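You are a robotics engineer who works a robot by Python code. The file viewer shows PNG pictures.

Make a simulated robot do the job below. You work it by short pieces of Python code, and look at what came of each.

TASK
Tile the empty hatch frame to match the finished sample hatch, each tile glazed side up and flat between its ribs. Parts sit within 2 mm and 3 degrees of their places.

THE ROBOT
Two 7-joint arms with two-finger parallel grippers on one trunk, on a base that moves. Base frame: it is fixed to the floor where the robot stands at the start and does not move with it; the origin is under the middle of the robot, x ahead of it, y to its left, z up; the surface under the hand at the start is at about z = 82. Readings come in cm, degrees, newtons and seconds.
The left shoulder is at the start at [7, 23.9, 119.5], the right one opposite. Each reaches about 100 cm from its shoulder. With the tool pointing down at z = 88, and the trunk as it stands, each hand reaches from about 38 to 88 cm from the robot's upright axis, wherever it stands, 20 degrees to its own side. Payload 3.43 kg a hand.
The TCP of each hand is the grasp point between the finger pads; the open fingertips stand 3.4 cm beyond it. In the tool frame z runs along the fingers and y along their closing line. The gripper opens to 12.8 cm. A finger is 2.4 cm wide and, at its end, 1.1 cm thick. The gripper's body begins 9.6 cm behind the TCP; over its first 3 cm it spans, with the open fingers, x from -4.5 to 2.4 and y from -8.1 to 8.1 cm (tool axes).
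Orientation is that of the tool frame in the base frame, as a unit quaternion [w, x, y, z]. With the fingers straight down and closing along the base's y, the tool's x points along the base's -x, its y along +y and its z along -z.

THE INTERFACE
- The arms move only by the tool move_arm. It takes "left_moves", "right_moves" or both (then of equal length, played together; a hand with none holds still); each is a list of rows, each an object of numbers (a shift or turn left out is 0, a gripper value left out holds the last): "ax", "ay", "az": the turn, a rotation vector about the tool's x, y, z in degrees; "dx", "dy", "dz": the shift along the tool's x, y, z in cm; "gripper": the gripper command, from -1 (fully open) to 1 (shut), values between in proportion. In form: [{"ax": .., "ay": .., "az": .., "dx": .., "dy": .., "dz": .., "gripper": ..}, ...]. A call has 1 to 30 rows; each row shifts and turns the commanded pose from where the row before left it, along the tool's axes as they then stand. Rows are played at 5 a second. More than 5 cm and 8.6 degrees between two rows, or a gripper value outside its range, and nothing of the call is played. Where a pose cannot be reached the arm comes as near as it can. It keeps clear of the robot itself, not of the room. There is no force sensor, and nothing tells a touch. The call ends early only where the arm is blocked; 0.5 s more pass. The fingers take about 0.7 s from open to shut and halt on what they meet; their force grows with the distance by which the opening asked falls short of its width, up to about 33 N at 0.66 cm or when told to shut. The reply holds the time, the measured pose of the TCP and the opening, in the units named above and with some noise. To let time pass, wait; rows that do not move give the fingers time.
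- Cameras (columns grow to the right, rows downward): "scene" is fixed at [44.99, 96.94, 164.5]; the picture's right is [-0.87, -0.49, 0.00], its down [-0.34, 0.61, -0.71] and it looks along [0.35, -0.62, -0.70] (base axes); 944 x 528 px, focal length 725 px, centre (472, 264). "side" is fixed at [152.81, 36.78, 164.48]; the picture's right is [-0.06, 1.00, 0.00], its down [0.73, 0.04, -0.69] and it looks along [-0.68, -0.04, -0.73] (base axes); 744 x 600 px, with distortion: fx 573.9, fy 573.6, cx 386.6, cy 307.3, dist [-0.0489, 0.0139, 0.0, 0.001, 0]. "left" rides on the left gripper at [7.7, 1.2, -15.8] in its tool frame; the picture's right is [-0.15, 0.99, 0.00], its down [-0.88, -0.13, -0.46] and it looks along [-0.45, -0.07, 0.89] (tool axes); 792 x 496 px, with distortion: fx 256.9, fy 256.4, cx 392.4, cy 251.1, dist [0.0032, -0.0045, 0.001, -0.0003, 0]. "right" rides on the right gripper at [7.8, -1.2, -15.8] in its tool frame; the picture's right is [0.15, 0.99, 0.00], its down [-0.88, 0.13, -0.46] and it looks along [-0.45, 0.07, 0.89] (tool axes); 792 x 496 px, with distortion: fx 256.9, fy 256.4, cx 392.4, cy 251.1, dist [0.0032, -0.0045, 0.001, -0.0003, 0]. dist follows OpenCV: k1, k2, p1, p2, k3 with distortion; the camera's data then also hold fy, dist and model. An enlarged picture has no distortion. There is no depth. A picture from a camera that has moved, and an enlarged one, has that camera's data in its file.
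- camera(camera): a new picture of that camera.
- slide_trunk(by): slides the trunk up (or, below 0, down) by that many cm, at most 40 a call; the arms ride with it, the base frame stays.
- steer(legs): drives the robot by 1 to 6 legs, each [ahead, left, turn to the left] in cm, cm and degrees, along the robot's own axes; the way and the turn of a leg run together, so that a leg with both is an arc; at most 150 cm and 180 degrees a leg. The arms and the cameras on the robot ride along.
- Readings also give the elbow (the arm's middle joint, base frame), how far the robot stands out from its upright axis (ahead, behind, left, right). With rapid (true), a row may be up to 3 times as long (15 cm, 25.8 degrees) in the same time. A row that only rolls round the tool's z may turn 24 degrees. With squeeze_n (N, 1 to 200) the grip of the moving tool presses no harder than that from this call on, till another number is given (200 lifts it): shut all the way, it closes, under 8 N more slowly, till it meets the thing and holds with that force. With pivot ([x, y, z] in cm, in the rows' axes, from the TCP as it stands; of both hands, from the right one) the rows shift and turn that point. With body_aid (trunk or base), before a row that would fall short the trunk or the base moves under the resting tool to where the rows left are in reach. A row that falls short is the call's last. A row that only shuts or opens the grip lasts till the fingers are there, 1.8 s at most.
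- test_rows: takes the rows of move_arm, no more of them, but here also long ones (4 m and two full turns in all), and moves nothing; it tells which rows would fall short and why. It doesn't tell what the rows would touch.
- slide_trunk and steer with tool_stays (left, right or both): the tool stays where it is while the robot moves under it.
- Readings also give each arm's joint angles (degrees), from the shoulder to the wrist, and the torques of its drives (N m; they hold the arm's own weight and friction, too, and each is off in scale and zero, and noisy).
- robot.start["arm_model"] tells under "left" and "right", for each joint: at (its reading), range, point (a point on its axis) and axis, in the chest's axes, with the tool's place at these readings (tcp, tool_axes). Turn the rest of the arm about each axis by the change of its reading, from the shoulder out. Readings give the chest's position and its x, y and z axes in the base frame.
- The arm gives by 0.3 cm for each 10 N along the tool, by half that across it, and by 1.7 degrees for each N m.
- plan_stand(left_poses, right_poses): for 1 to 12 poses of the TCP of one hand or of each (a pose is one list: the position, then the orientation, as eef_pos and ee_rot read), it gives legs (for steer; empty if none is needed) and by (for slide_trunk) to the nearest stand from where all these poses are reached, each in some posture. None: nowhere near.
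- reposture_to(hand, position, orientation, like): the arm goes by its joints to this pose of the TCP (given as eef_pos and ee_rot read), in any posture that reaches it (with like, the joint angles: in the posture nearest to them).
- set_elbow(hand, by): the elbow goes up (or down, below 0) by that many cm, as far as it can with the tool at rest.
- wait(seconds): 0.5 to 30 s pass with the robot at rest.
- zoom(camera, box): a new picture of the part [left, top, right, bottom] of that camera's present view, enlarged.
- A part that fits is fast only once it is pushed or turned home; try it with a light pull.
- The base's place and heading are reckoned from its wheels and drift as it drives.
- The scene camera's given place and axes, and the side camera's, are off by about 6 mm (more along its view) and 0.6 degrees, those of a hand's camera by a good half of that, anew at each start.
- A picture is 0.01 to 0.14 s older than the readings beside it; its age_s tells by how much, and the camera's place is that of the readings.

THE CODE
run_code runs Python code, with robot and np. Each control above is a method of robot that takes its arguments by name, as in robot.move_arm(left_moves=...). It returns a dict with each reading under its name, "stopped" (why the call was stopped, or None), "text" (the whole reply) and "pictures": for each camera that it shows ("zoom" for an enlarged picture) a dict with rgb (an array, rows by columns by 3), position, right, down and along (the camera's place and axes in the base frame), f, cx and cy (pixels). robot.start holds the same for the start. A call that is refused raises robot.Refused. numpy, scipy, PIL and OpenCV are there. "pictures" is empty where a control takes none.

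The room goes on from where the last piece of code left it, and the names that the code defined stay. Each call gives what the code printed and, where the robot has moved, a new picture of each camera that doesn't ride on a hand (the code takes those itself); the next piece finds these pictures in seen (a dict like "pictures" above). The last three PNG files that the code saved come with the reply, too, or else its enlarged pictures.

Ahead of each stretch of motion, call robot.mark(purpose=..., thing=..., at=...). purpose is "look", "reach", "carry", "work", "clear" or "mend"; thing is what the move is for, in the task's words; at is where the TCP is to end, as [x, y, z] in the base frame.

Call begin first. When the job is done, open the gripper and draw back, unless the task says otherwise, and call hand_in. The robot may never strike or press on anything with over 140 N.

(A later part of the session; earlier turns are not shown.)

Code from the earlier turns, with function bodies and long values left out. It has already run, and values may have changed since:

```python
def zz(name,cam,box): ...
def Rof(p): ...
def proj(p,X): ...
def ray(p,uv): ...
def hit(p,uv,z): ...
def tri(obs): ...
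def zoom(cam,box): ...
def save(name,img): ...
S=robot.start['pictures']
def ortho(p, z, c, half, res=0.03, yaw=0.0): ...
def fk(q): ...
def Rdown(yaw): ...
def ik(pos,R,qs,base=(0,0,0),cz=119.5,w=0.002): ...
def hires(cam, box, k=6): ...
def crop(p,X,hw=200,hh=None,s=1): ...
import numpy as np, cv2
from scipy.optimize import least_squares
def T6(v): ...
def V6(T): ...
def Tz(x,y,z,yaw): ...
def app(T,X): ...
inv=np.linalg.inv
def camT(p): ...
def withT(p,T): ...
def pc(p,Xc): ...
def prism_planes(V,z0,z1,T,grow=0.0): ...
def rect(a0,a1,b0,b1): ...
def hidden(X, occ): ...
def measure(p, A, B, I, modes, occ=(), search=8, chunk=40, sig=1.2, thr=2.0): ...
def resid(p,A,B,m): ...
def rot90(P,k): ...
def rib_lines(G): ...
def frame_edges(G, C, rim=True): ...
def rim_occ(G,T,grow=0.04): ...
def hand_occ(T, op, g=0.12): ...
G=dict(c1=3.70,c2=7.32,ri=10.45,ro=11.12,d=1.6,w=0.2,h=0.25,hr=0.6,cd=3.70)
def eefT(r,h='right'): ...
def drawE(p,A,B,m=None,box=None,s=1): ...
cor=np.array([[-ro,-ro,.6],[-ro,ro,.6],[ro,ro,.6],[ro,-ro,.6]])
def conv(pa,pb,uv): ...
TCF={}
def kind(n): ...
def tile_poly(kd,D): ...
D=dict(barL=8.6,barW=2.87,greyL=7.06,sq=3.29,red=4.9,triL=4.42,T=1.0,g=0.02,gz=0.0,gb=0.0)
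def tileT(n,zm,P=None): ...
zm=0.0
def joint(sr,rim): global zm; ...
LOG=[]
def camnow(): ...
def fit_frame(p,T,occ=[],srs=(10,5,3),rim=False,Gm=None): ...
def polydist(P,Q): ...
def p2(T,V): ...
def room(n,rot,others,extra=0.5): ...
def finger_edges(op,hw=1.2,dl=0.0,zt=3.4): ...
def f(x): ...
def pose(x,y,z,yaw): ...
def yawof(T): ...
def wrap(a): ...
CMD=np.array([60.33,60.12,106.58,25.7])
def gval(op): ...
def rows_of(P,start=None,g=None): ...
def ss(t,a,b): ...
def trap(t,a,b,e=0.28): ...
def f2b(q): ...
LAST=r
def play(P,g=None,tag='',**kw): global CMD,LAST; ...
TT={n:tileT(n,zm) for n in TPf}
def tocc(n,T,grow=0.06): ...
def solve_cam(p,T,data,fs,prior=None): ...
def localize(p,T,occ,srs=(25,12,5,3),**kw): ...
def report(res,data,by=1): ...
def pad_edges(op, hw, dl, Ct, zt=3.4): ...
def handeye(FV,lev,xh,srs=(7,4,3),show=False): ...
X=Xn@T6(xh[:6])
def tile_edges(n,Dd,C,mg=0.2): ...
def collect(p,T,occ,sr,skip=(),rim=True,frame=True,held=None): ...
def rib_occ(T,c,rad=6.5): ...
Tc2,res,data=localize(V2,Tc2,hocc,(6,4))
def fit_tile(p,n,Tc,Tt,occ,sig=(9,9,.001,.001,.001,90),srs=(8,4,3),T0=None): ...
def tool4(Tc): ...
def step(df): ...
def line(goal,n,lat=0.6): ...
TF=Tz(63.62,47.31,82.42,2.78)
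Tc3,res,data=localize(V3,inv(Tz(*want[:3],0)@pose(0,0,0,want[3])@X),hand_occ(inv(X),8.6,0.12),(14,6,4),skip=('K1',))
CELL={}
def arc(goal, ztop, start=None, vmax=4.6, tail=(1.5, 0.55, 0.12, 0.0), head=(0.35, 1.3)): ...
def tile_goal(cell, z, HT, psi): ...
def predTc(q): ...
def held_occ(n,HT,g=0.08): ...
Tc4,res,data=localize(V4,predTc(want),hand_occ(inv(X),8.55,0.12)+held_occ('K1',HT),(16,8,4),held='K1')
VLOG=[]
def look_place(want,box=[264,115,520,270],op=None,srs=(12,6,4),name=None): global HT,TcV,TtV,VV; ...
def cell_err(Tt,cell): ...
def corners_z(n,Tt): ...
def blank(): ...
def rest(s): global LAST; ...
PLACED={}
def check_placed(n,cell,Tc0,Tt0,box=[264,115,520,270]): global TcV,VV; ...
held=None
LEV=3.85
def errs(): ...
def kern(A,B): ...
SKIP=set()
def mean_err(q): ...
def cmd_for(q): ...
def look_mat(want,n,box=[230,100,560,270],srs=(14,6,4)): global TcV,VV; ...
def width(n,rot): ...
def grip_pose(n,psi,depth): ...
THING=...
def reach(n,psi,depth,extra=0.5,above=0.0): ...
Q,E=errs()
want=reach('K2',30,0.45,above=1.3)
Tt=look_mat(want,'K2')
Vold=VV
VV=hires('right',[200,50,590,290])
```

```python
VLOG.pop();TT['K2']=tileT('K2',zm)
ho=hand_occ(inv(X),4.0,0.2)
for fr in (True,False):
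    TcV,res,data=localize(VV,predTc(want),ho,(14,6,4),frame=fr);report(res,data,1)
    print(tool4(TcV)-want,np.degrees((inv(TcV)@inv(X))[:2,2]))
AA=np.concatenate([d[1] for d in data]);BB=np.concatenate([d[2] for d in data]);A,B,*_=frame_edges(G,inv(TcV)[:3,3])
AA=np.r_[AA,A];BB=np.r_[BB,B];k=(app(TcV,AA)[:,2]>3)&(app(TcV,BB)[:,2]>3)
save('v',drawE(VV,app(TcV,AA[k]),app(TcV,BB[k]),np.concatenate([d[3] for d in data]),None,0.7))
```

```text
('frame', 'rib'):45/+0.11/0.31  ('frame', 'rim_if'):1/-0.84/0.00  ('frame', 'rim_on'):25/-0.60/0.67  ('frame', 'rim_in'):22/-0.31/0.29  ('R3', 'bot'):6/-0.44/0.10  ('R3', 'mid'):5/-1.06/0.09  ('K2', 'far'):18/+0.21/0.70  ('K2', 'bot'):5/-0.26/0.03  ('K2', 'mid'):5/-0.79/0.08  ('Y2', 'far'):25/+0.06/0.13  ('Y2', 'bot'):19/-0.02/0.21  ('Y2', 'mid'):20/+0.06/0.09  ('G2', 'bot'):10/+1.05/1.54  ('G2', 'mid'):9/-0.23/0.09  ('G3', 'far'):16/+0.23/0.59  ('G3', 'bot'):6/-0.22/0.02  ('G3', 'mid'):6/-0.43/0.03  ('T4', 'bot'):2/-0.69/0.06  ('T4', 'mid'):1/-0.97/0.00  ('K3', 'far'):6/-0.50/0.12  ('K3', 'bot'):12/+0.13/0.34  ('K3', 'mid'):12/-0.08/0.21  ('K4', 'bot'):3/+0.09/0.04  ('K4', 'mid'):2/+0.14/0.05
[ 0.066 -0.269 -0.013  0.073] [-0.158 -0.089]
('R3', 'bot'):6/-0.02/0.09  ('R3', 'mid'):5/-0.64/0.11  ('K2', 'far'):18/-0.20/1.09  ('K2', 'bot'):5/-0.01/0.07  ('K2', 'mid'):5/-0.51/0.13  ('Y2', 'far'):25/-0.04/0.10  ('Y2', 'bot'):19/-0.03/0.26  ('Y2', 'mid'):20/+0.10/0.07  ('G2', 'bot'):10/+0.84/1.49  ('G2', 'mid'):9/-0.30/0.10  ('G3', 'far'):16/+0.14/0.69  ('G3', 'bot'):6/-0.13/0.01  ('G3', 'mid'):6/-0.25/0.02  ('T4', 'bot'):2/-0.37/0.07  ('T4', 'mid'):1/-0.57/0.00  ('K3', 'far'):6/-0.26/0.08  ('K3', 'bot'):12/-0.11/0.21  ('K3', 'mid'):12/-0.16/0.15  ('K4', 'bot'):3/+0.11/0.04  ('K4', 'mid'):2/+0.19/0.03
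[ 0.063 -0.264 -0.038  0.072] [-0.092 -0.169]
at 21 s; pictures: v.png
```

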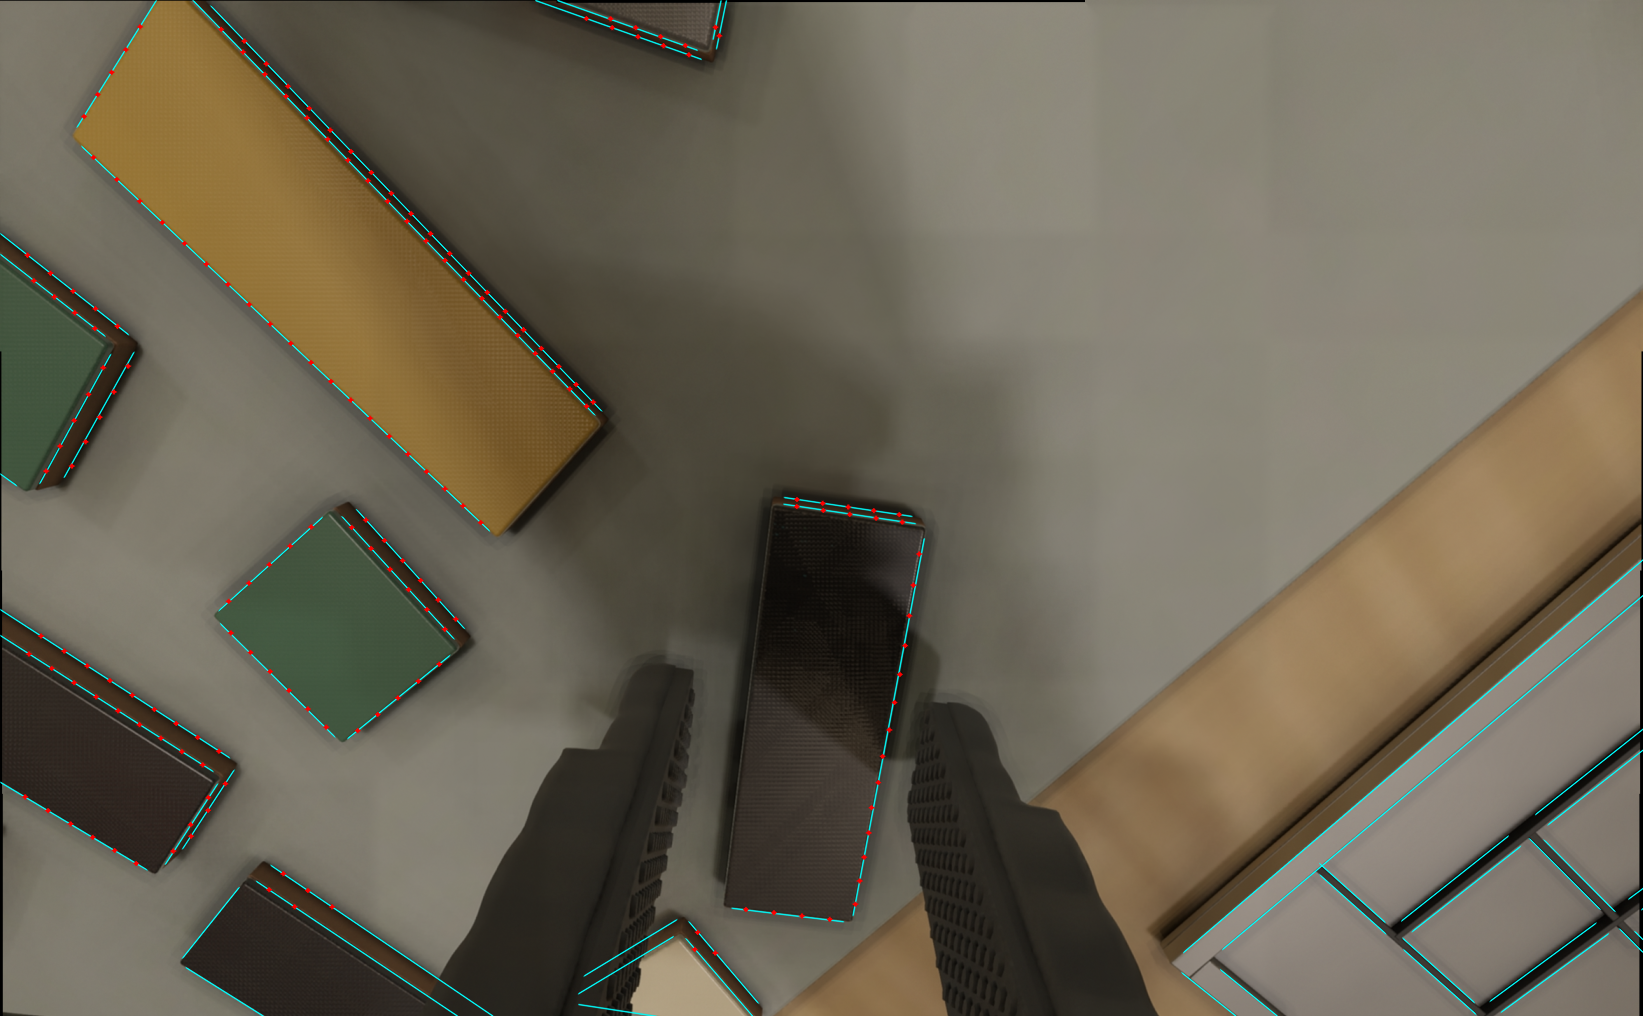

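```python
def tilt_prior(Tq): return np.degrees((inv(Tq)@inv(X))[:2,2]-np.radians([-0.1,-0.1]))/0.3
def localize(p,T,occ,srs=(25,12,5,3),**kw):
    for sr in srs:
        data=collect(p,T,occ,sr,**kw);fs=max(.7,sr/5)
        AA=np.concatenate([A[m[:,0].astype(int)]+m[:,1:2]*(B-A)[m[:,0].astype(int)] for n,A,B,m,K in data]);mm=np.concatenate([d[3] for d in data])
        wp=1.0 if sr<7 else 15.0
        def rr_(Tq): return ((pc(p,app(Tq,AA))-mm[:,2:4])*mm[:,4:6]).sum(1)
        w=np.ones(len(AA))
        for it in range(6):
            s=least_squares(lambda v:np.r_[rr_(T@T6(v))*w,wp*tilt_prior(T@T6(v))],np.zeros(6),method='lm',max_nfev=40);T=T@T6(s.x)
            res=rr_(T);w=1/np.sqrt(1+(res/(fs*(2.5 if it<2 else 1)))**2)
    return T,res,data
def look_mat(want,n,box=[200,90,590,290],srs=(25,12,6,4),closed=False):
    global VV,TcV
    op=LAST['right_opening'];VV=hires('right',box)
    if VV['spread']>0: print('still moving; again');VV=hires('right',box)
    ho=hand_occ(inv(X),op,0.12)
    TcV,res,data=localize(VV,predTc(want),ho,srs,skip=(n,) if closed else ());report(res,data,0)
    t4=tool4(TcV);tilt=np.degrees((inv(TcV)@inv(X))[:2,2]);VLOG.append((LOG[-1][0],CMD.copy(),t4,tilt,LAST['right_joint angles'],TcV.copy(),eefT(LAST)))
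    T0=TT[n]
    if closed:  # the fingers centre the tile on their closing line
        Tt_=inv(TcV)@inv(X);yv=Tt_[:3,1]*[1,1,0];T0=T0.copy();T0[:3,3]+=yv*(yv@(app(Tt_,[0,0,3.4])-T0[:3,3]))
    Tt,res,dd,sd=fit_tile(VV,n,TcV,T0,hand_occ(inv(X),op,0.05),sig=(.1,.1,.001,.001,.001,2),srs=(8,5,3));report(res,dd,0)
    print('tool-want',t4-want,'tilt',tilt,'tile moved',V6(inv(TT[n])@Tt)[[0,1,5]],'sd',sd[[0,1,5]],'err',errs()[1][-1])
    return Tt
TcV,res,data=localize(VV,predTc(want),ho);t4=tool4(TcV);print(t4-want)
VLOG.append((LOG[-1][0],CMD.copy(),t4,np.degrees((inv(TcV)@inv(X))[:2,2]),LAST['right_joint angles'],TcV.copy(),eefT(LAST)));print(errs()[1][-1])
want=grip_pose('K2',30,0.45);df=want-t4;df[:2]*=0.85;df[3]*=0.5
play(line(step(df),3),None,'down K2');look_mat(want,'K2')
play([CMD.copy()],[1.0],'grip K2',squeeze_n=8);Tt=look_mat(want,'K2',closed=True,srs=(12,6,4));HT=X@TcV@Tt;held='K2';print('in hand',HT[:3,3],V6(inv(pose(0,0,0,0))@HT)[3:]);blank()
```

```text
[ 0.066 -0.27  -0.013  0.073]
[-0.11  -0.393 -0.042 -0.097]
[down K2] t=23.6 stopped=None read-cmd=[-0.19 -0.22  0.07] dyaw=0.03 tilt=[-0.29 -0.21] op=4.03 q=[76.4, 54.1, -83.9, 96.3, -98.3, 86.1, -146.8] trunk=26.5
rib:38/+0.06/0.34  rim_on:24/-0.80/0.41  rim_in:22/-0.19/0.16  far:70/+0.06/0.51  bot:40/+0.07/0.27  mid:38/-0.23/0.32
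far:53/+0.13/1.01  bot:8/+0.14/0.15  mid:8/-0.58/0.10
tool-want [-0.075  0.081  0.022  0.06 ] tilt [-0.263 -0.196] tile moved [ 0.004 -0.036  0.121] sd [0.005 0.004 0.106] err [-0.202 -0.279 -0.02  -0.074]
[grip K2] t=25.0 stopped=None read-cmd=[-0.22 -0.22  0.09] dyaw=0.03 tilt=[-0.22 -0.07] op=2.82 q=[76.4, 54.2, -83.8, 96.6, -98.5, 86.1, -146.7] trunk=26.5
rib:37/+0.04/0.31  rim_on:25/-0.91/0.31  rim_in:22/-0.18/0.13  far:38/+0.03/0.21  bot:35/+0.10/0.29  mid:33/-0.11/0.22
far:29/+0.13/0.60  bot:8/+0.20/0.40  mid:8/-0.50/0.31
tool-want [-0.103  0.083  0.042  0.09 ] tilt [-0.087 -0.177] tile moved [0.005 0.099 0.479] sd [0.005 0.006 0.101] err [-0.218 -0.276 -0.    -0.044]
in hand [-0.061 -0.018  3.957] [ 0.105 -0.167  0.389]
at 25 s; pictures: scene, side, zz_none.png
```

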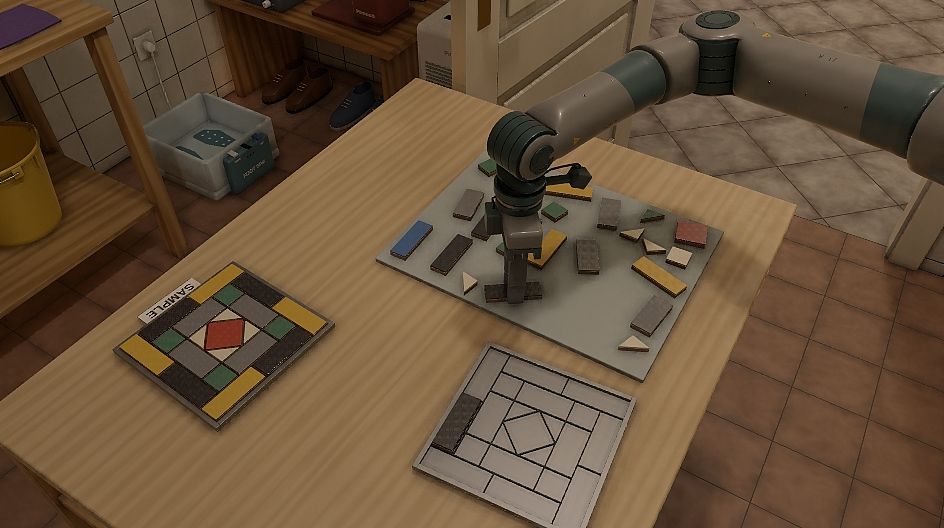

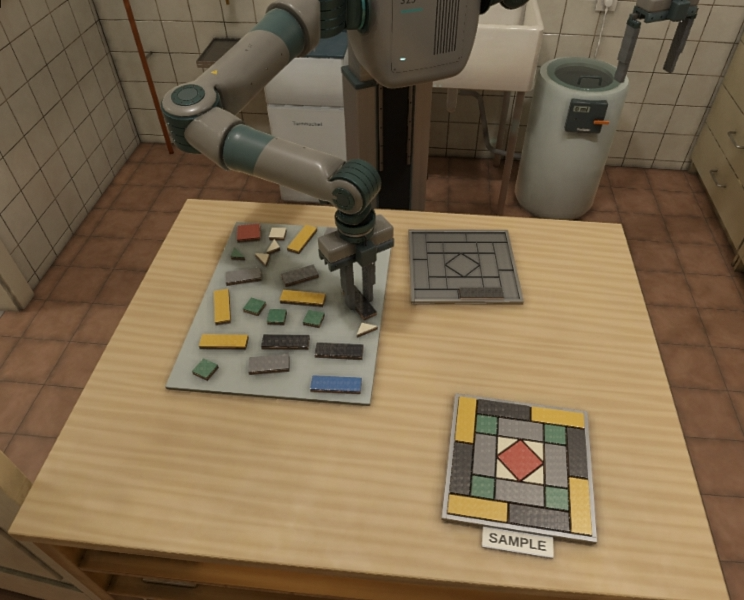

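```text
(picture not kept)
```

```python
def show_tile(n,Tc,Tt,occ=None,s=1.0,hw=430,up=430,dn=330,name='v'):
    T=Tc@Tt;A,B,I,M,K=tile_edges(n,D,inv(T)[:3,3]);c=pc(VV,app(T,[0,0,.9]))
    m=None if occ is None else measure(VV,app(T,A),app(T,B),I@T[:3,:3].T,M,occ,search=3,chunk=25)
    im=dict(VV);im['rgb']=np.clip(255*(VV['rgb']/255.)**0.6,0,255).astype(np.uint8)
    save(name,drawE(im,app(T,A),app(T,B),m,[c[0]-hw,c[1]-up,c[0]+hw,c[1]+dn],s))
show_tile('K2',TcV,Tt,hand_occ(inv(X),2.82,0.05),1.3,300)
c=pc(VV,app(TcV@Tt,[0,0,.9])).astype(int)
save('v2',cv2.resize(255*(VV['rgb'][c[1]-400:c[1]-50,c[0]-170:c[0]+230]/255.)**0.6,None,fx=2.5,fy=2.5,interpolation=cv2.INTER_CUBIC))
```

```text
at 25 s; pictures: v.png, v2.png
```

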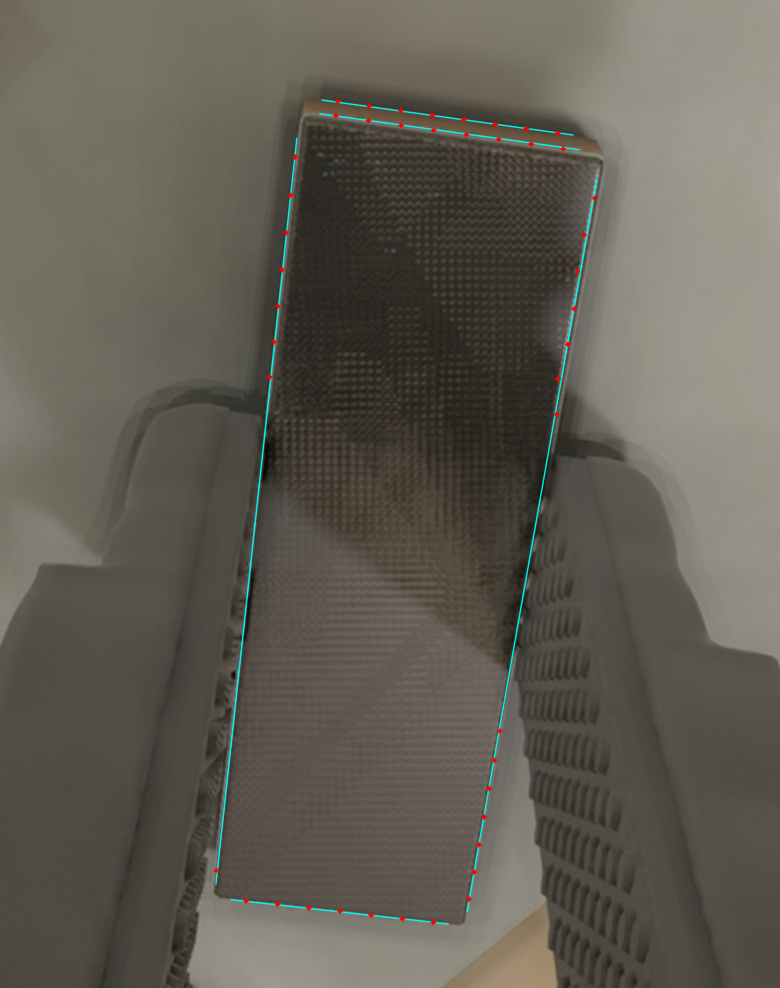

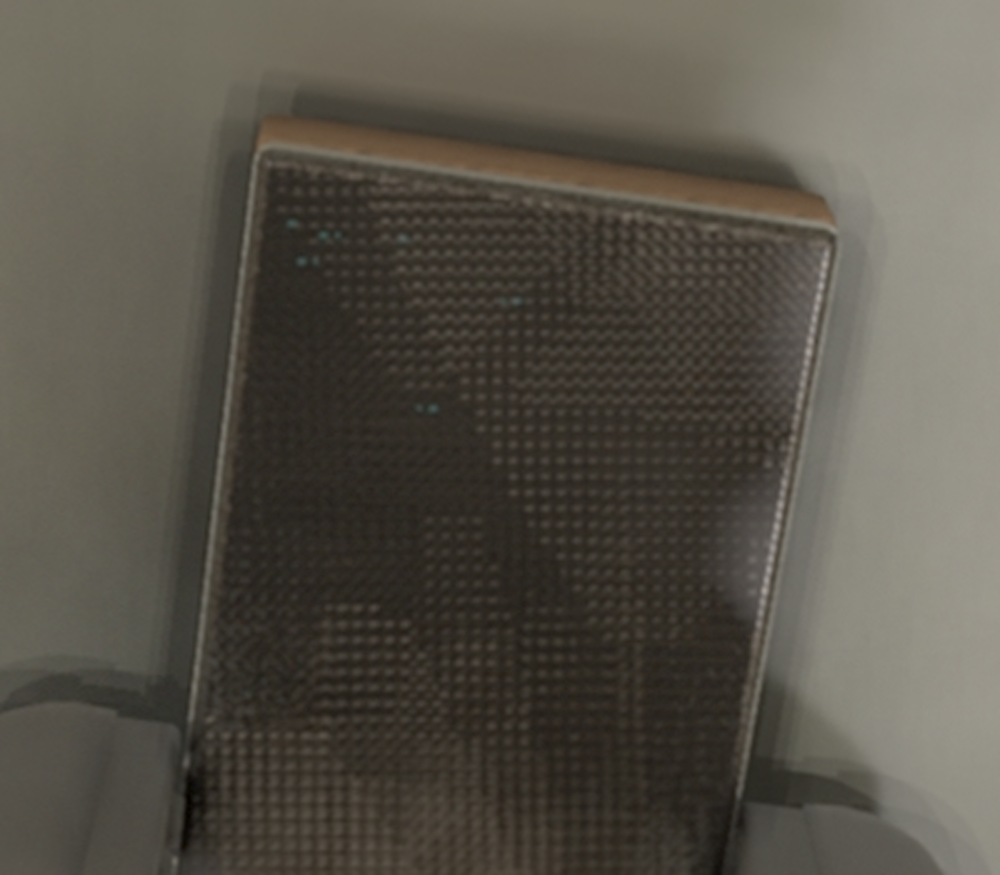

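```python
def inhand(n,Tc,Tt,ends=False):
    # the pads fix y (and the turn, unless gripped by the ends)
    Tt_=inv(Tc)@inv(X);yw=yawof(Tt_);y0=V6(Tt)[5];y1=yw+round((y0-yw)/90)*90
    T0=Tz(*Tt[:3,3],y0 if ends else y1);yv=Tt_[:3,1]*[1,1,0];T0[:3,3]+=yv*(yv@(app(Tt_,[0,0,3.2])-T0[:3,3]))
    odd=round((y0-yw)/90)%2
    sig=[.002,.002,.001,.001,.001,2 if ends else .02];sig[1 if odd else 0]=.2
    T,res,dd,sd=fit_tile(VV,n,Tc,T0,hand_occ(inv(X),LAST['right_opening'],0.05),sig=sig,srs=(6,4,3));report(res,dd,0)
    H=X@Tc@T;print('in hand',H[:3,3],V6(inv(pose(0,0,0,0))@H)[3:],'depth %.3f'%(3.4+D['T']-H[2,3]));return H
HT=inhand('K2',TcV,Tt)
def look_place(want,box=[230,115,560,270],srs=(20,10,5,4)):
    global VV,TcV,TtV
    op=LAST['right_opening'];VV=hires('right',box)
    if VV['spread']>0: print('still moving; again');VV=hires('right',box)
    TcV,res,data=localize(VV,predTc(want),hand_occ(inv(X),op,0.12)+held_occ(held,HT),srs,held=held);report(res,data,0)
    TtV=inv(TcV)@inv(X)@HT
    oo=hand_occ(inv(X),op,0.05)+rim_occ(G,TcV,0.02)+rib_occ(TcV,TtV[:2,3])+[tocc(o,TcV@TT[o],0.03) for o in PLACED]
    Tf,res,dd,sd=fit_tile(VV,held,TcV,TtV,oo,sig=(.05,.05,.02,.5,.5,.5),srs=(6,4,3));report(res,dd,0)
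    t4=tool4(TcV);tilt=np.degrees((inv(TcV)@inv(X))[:2,2])
    VLOG.append((LOG[-1][0],CMD.copy(),t4,tilt,LAST['right_joint angles'],TcV.copy(),eefT(LAST)))
    print('err',errs()[1][-1],'tilt',tilt,'slip?',V6(inv(TtV)@Tf));print('   CELL ERR',cell_err(TtV,cell),'corner z',corners_z(held,TtV))
    return Tf
def carry(cell_,psi,z):
    global cell,want
    cell=cell_;want=tile_goal(cell,z,HT,psi);goal=cmd_for(want)
    P=arc(goal,max(CMD[2],goal[2])+3.3);t=robot.test_rows(right_moves=rows_of(P))['text'];assert t.startswith('every row'),t
    robot.mark(purpose="carry",thing=THING[held[0]],at=f2b(tile_goal(cell,0,HT,psi))[:3].round(1).tolist())
    play(P,None,'carry '+held);return look_place(want)
Tf=carry('K0',0,0.85);blank()
```

```text
far:21/-0.27/0.59  bot:8/+0.18/0.13  mid:8/-0.45/0.12
in hand [-0.061  0.001  3.957] [ 0.105 -0.167  0.002] depth 0.408
[carry K2] t=27.9 stopped=None read-cmd=[-0.13 -0.05  0.07] dyaw=0.10 tilt=[-0.11 -0.  ] op=2.82 q=[75.9, 42.7, -83.7, 106.9, -100.9, 89.7, -93.8] trunk=26.5
rib:183/+0.04/0.34  rim_of:5/-0.34/0.05  rim_in:12/-0.30/0.88
far:12/+0.06/0.07  bot:8/+0.33/0.09  mid:8/-0.24/0.09
err [-0.161 -0.167  0.045  0.067] tilt [-0.192  0.035] slip? [-0.003  0.043  0.001 -0.058  0.228 -0.097]
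   CELL ERR [-0.006  0.013  0.927  0.166] corner z [0.926 0.922 0.929 0.933]
at 28 s; pictures: scene, side, zz_none.png
```

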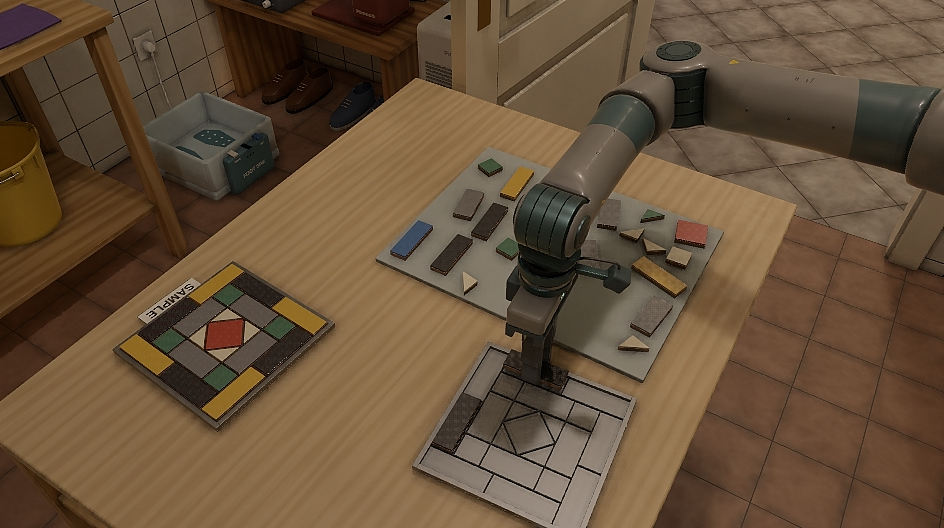

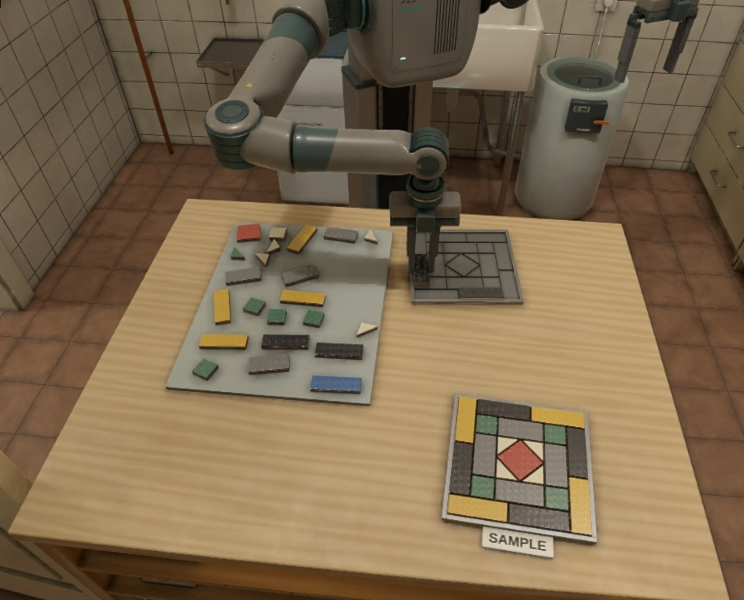

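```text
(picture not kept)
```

```python
def seat(z,n=3,bias=(0,0),gain=None):
    global want
    psi=tool4(TcV)[3];want=tile_goal(cell,z,HT,psi)+[*bias,0,0];goal=cmd_for(want)
    if gain is not None:
        e=cell_err(TtV,cell);g2=step(np.array([bias[0]-e[0],bias[1]-e[1],z-e[2],-e[3]]));goal=goal+gain*(g2-goal)
    print('step',goal-CMD)
    play(line(goal,n,0.4),None,'seat '+held);return look_place(want,srs=(12,6,4))
Tf=seat(0.08,gain=0.25);show_tile(held,TcV,TtV,None,0.9,300)
```

```text
step [ 0.003 -0.006 -0.809 -0.082]
[seat K2] t=28.8 stopped=None read-cmd=[-0.27 -0.17  0.09] dyaw=0.18 tilt=[-0.11 -0.  ] op=2.82 q=[75.1, 42.7, -84.0, 106.7, -101.6, 89.1, -93.8] trunk=26.5
rib:180/+0.06/0.33  rim_of:5/-0.30/0.14  rim_in:6/-0.42/0.14
far:12/-0.01/0.13  mid:8/-0.01/0.09
err [-0.229 -0.183 -0.018  0.149] tilt [-0.175  0.024] slip? [ 0.008  0.023  0.001 -0.043  0.034 -0.022]
   CELL ERR [-0.071 -0.01   0.056  0.166] corner z [0.053 0.052 0.058 0.06 ]
at 29 s; pictures: scene, side, v.png
```

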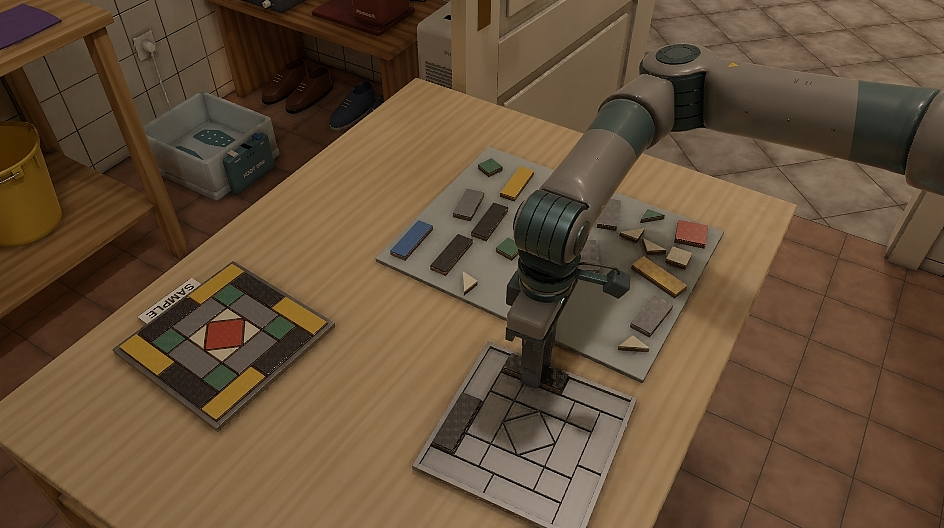

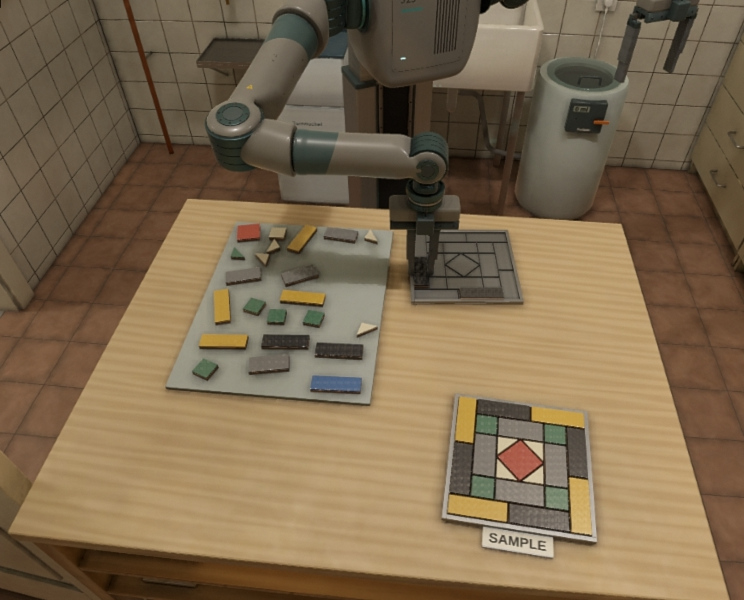

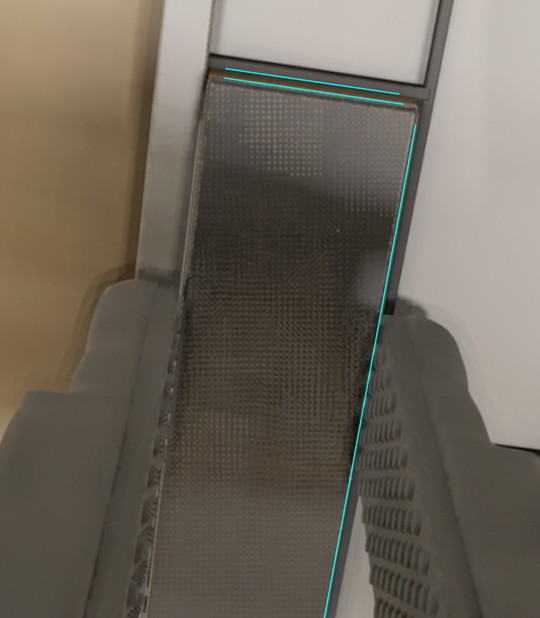

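```python
def release(extra=0.4):
    global held
    robot.mark(purpose="clear",thing=THING[held[0]],at=CMD[:3].round(1).tolist())
    play([CMD.copy()],[gval(LAST['right_opening']+2*extra)],'release '+held,squeeze_n=200)
    check_placed(held,cell,TcV,TtV,box=[230,115,560,290]);print('err',errs()[1][-1]);held=None
def grip(n,psi,depth,ends=False):
    global want,HT,held
    want=grip_pose(n,psi,depth);goal=cmd_for(want);df=want-tool4(TcV);df[3]=wrap(df[3]);goal=goal+0.3*(step(df)-goal)
    P=line(goal,3);P=np.r_[P,P[-1:]]
    play(P,[None]*3+[1.0],'grip '+n,squeeze_n=8);Tt=look_mat(want,n,closed=True,srs=(14,6,4));HT=inhand(n,TcV,Tt,ends);held=n
release()
want=reach('K4',-90,0.45,above=1.2);look_mat(want,'K4');
```

```text
[release K2] t=29.6 stopped=None read-cmd=[-0.08 -0.05  0.05] dyaw=-0.39 tilt=[-0.11 -0.12] op=3.6 q=[75.2, 42.6, -83.9, 106.5, -101.6, 89.2, -93.4] trunk=26.5
rib:200/+0.07/0.30  rim_of:5/-0.21/0.08  rim_if:27/-0.12/2.17  mid:4/-0.25/0.11
far:53/+0.54/1.00  mid:8/-0.30/0.56
tool moved [ 0.071  0.04   0.029 -0.546] | flat fit [-0.061 -0.02  -0.     0.564] [0.007 0.005 0.103] | free z [0.729 0.145 0.191 0.775] [0.049 1.007 0.361]
err [-0.161 -0.152  0.011 -0.397]
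room [('B', 2.85), ('T4', 1.54)]
[reach K4] t=33.7 stopped=None read-cmd=[-0.33 -0.19  0.03] dyaw=0.16 tilt=[0.   0.16] op=3.71 q=[76.2, 46.5, -76.6, 67.2, -100.0, 89.1, -44.1] trunk=26.5
bot:35/+0.10/0.22  mid:38/-0.36/0.54  far:48/-0.26/0.31
far:28/-0.05/0.15  bot:7/+0.22/0.09  mid:8/-0.31/0.21
tool-want [-0.047 -0.089  0.045  0.131] tilt [-0.029  0.152] tile moved [0.001 0.01  0.062] sd [0.005 0.005 0.109] err [-0.199 -0.304  0.032  0.088]
at 34 s; pictures: scene, side, v.png
```

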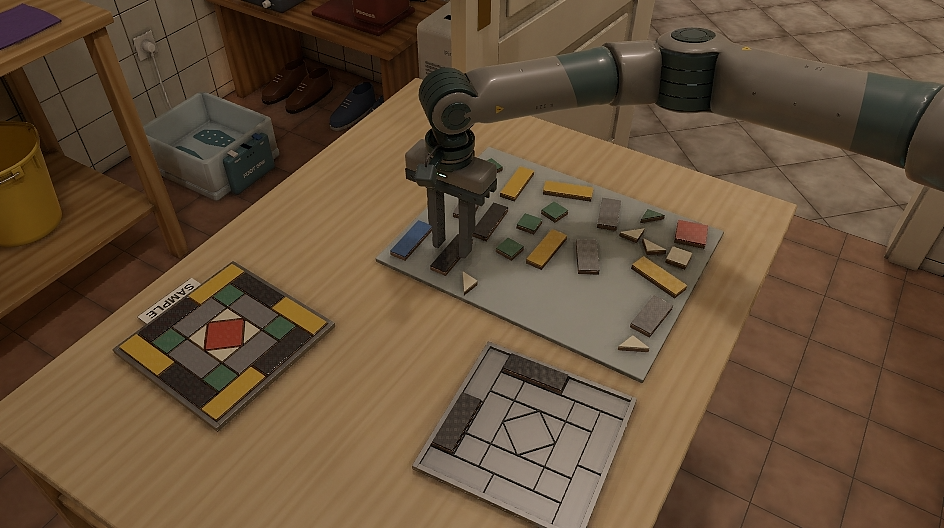

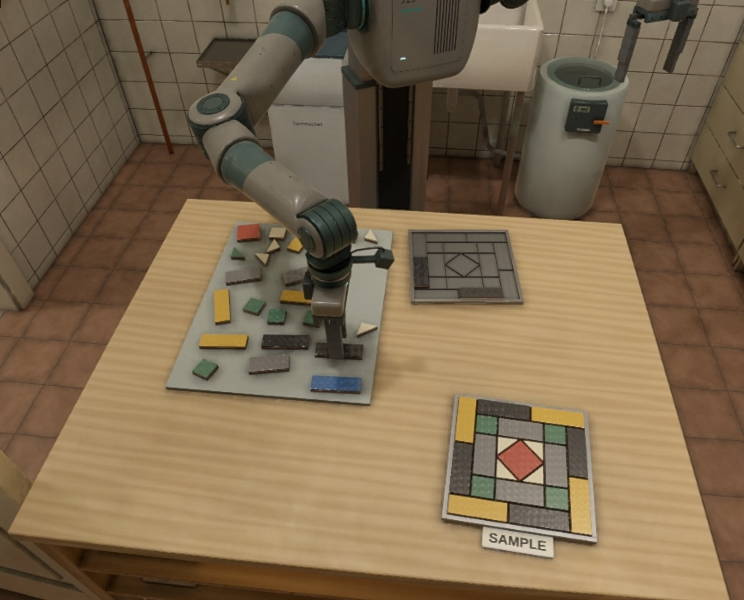

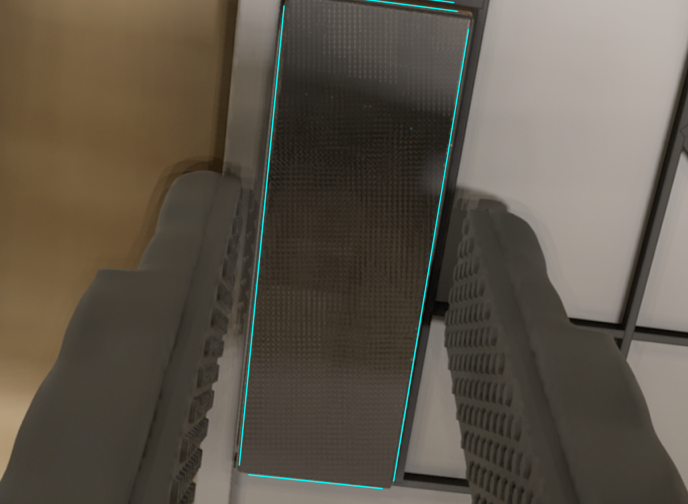

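```python
TCFn={'side':TCF['side_a'].copy(),'scene':TCF['scene_a'].copy()};FX={}
def fixed_view(cams=('side','scene'),only=None,s=None):
    for cam in cams:
        T=TCFn[cam];u=proj(withT(S[cam],inv(T)),cor);p=hires(cam,np.r_[u.min(0)-4,u.max(0)+4]);FX[cam]=p
        for sr in(6,3):
            oo=[tocc(o,T@TT[o],0.05) for o in PLACED];A,B,I,M,K=frame_edges(G,inv(T)[:3,3],True);ro_=rim_occ(G,T)
            m=measure(p,app(T,A),app(T,B),I@T[:3,:3].T,M,{e:(oo+ro_ if K[e]=='rib' else oo) for e in range(len(K))},search=sr)
            q=least_squares(lambda v:resid(p,app(T@Tz(v[0],v[1],0,v[2]),A),app(T@Tz(v[0],v[1],0,v[2]),B),m),np.zeros(3),loss='cauchy');T=T@Tz(q.x[0],q.x[1],0,q.x[2])
        TCFn[cam]=T;print(cam,'frame moved',V6(inv(TCF[cam+'_a'])@T)[[0,1,5]],len(m),np.median(np.abs(q.fun)).round(2))
        sc=s or (1.5 if cam=='side' else 0.85)
        im=cv2.resize(np.clip(255*(p['rgb']/255.)**0.7,0,255).astype(np.uint8),None,fx=sc,fy=sc,interpolation=cv2.INTER_CUBIC if sc>1 else cv2.INTER_AREA)
        for n,c in PLACED.items():
            if only and n not in only: continue
            V=tile_poly(kind(n),D)
            for u in pc(p,app(T@Tz(CELL[c][0],CELL[c][1],0,CELL[c][2]),np.c_[V,np.full(len(V),D['T'])]))*sc: cv2.circle(im,tuple(((u-.5)*16).astype(int).tolist()),28,(255,0,255),-1,cv2.LINE_AA,4)
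        u=pc(p,app(T,cor))*sc;l,t=np.maximum(u.min(0)-15,0).astype(int);r_,b_=(u.max(0)+25).astype(int);save('fx_'+cam,im[t:b_,l:r_])
fixed_view()
```

```text
side frame moved [ 0.005 -0.008  0.006] 208 0.29
scene frame moved [-0.    -0.    -0.006] 403 0.18
at 34 s; pictures: fx_side.png, fx_scene.png
```

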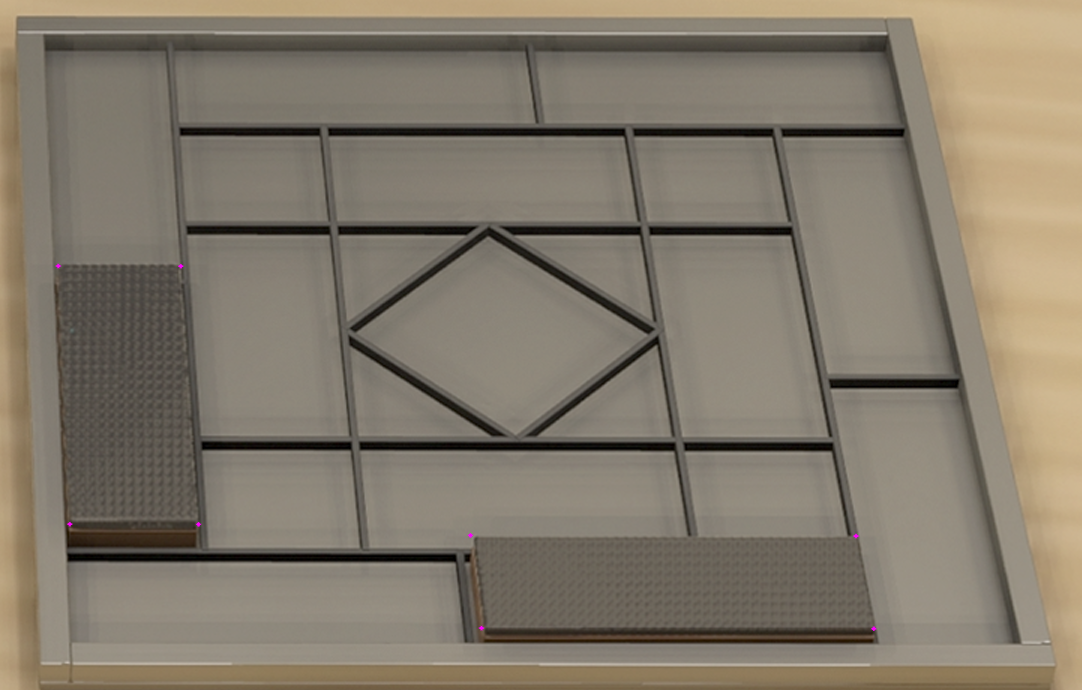

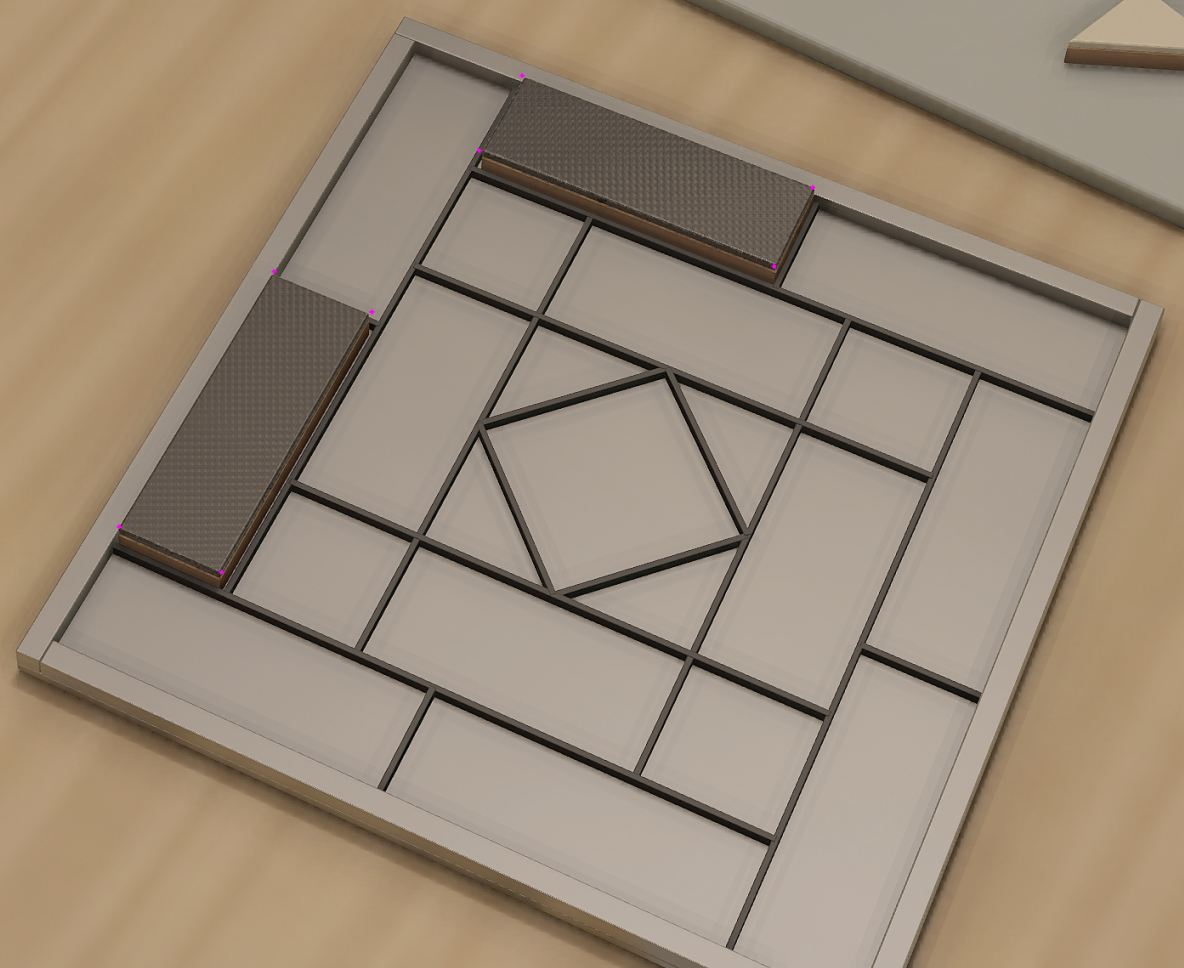

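```python
TT['K2']=Tz(2.857-0.065,-8.93-0.01,0,0.15)
_te=tile_edges
def tile_edges(n,Dd,C,mg=0.2):
    A,B,I,M,K=_te(n,Dd,C,mg)
    if n[0] in 'KR':   # highlights spoil their glaze edges when seen from nearly straight above
        keep=[]
        for j in range(len(K)):
            tn=-(I[j][:2]@(C[:2]-A[j][:2]))/(C[2]-1)
            keep.append(K[j][0]!='far' or tn<-0.25)
        k=np.nonzero(keep)[0];return A[k],B[k],I[k],[M[j] for j in k],[K[j] for j in k]
    return A,B,I,M,K
grip('K4',-90,0.45)
Tf=carry('K2',0,0.85);blank()
```

```text
[grip K4] t=35.5 stopped=None read-cmd=[-0.3  -0.19  0.02] dyaw=-0.22 tilt=[-0.16  0.  ] op=2.87 q=[75.2, 45.9, -76.8, 66.1, -100.3, 88.0, -44.2] trunk=26.5
bot:33/-0.00/0.16  mid:33/-0.25/0.42  far:29/-0.18/0.29
bot:8/+0.14/0.06  mid:8/-0.37/0.08  far:7/-0.40/0.10
tool-want [ 0.04  -0.03  -0.097 -0.307] tilt [-0.062  0.018] tile moved [-0.007 -0.038 -0.235] sd [0.005 0.1   0.359] err [-0.154 -0.321 -0.073 -0.243]
bot:8/+0.13/0.02  mid:8/-0.37/0.03  far:7/-0.41/0.17
in hand [0.019 0.001 3.818] [   0.022    0.1   -180.   ] depth 0.547
[carry K4] t=40.4 stopped=None read-cmd=[-0.2  -0.12 -0.06] dyaw=-0.44 tilt=[-0.23 -0.12] op=2.86 q=[77.8, 19.3, -85.6, 95.0, -101.3, 91.4, -81.7] trunk=26.5
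rib:177/-0.00/0.36  rim_of:8/-0.10/0.18  rim_if:4/+0.54/0.01  rim_in:9/-0.89/0.04
bot:8/+0.27/0.23  mid:8/-0.19/0.04
err [-0.209 -0.135 -0.042 -0.475] tilt [-0.378 -0.353] slip? [ 0.002  0.     0.     0.007 -0.177  0.042]
   CELL ERR [-0.063  0.009  0.832 -0.414] corner z [0.797 0.852 0.866 0.812]
at 40 s; pictures: scene, side, zz_none.png
```

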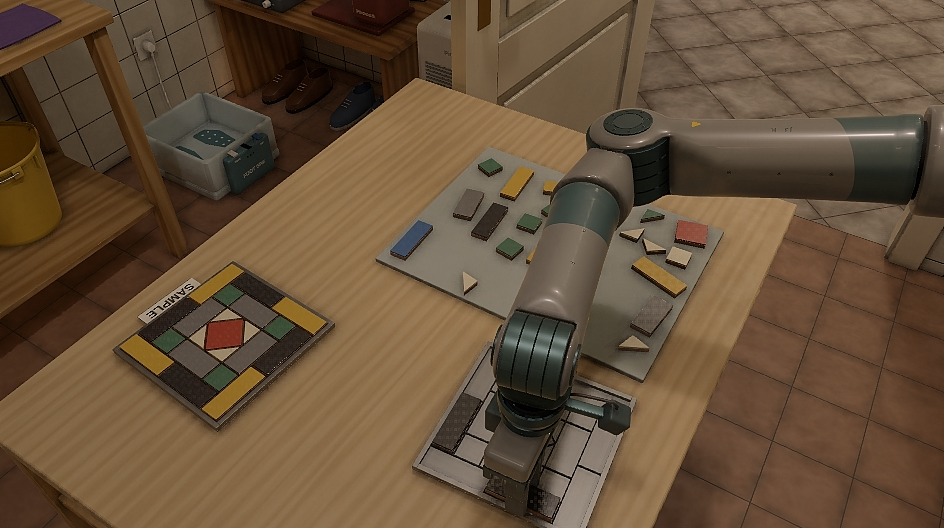

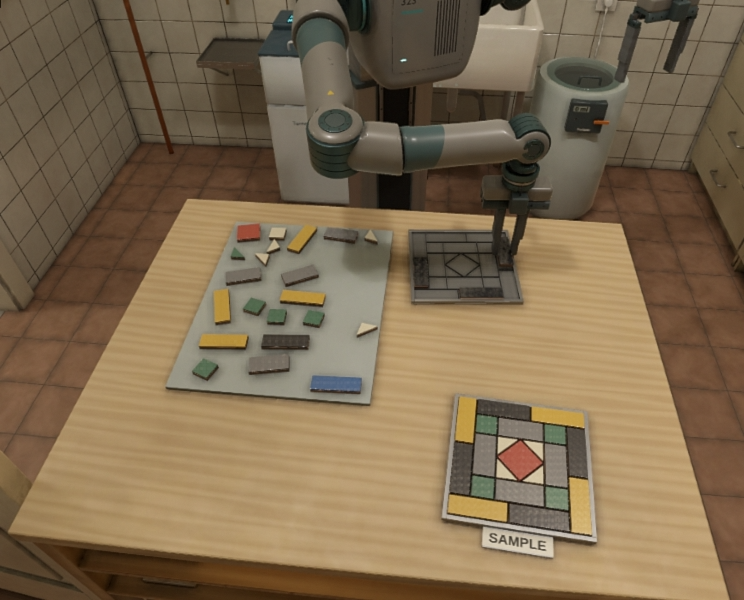

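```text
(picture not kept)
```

```python
def seat(z,n=3,bias=(0,0),gain=0.15):
    global want
    psi=tool4(TcV)[3];want=tile_goal(cell,z,HT,psi)+[*bias,0,0];goal=cmd_for(want)
    e=cell_err(TtV,cell);g2=step(np.array([bias[0]-e[0],bias[1]-e[1],z-e[2],-e[3]]));goal=goal+np.array([gain,gain,gain,0])*(g2-goal)
    print('step',goal-CMD)
    play(line(goal,n,0.4),None,'seat '+held);return look_place(want,box=[230,115,560,290],srs=(12,6,4))
Tf=seat(0.16);show_tile(held,TcV,TtV,None,0.8,300)
```

```text
step [ 0.032 -0.003 -0.681  0.174]
[seat K4] t=41.2 stopped=None read-cmd=[-0.26 -0.11  0.02] dyaw=-0.15 tilt=[0.23 0.01] op=2.86 q=[77.4, 19.3, -86.0, 95.2, -102.2, 90.9, -82.0] trunk=26.5
rib:169/-0.10/0.32  rim_of:8/-0.24/0.14  rim_if:5/-0.05/0.19  rim_in:9/-0.71/0.02
bot:7/+0.09/0.06  mid:8/-0.15/0.04  far:7/-0.05/0.04
err [-0.21  -0.161  0.027 -0.164] tilt [ 0.011 -0.239] slip? [ 0.002  0.    -0.003  0.001 -0.326  0.021]
   CELL ERR [-0.033 -0.022  0.22   0.074] corner z [0.217 0.214 0.222 0.226]
at 41 s; pictures: scene, side, v.png
```

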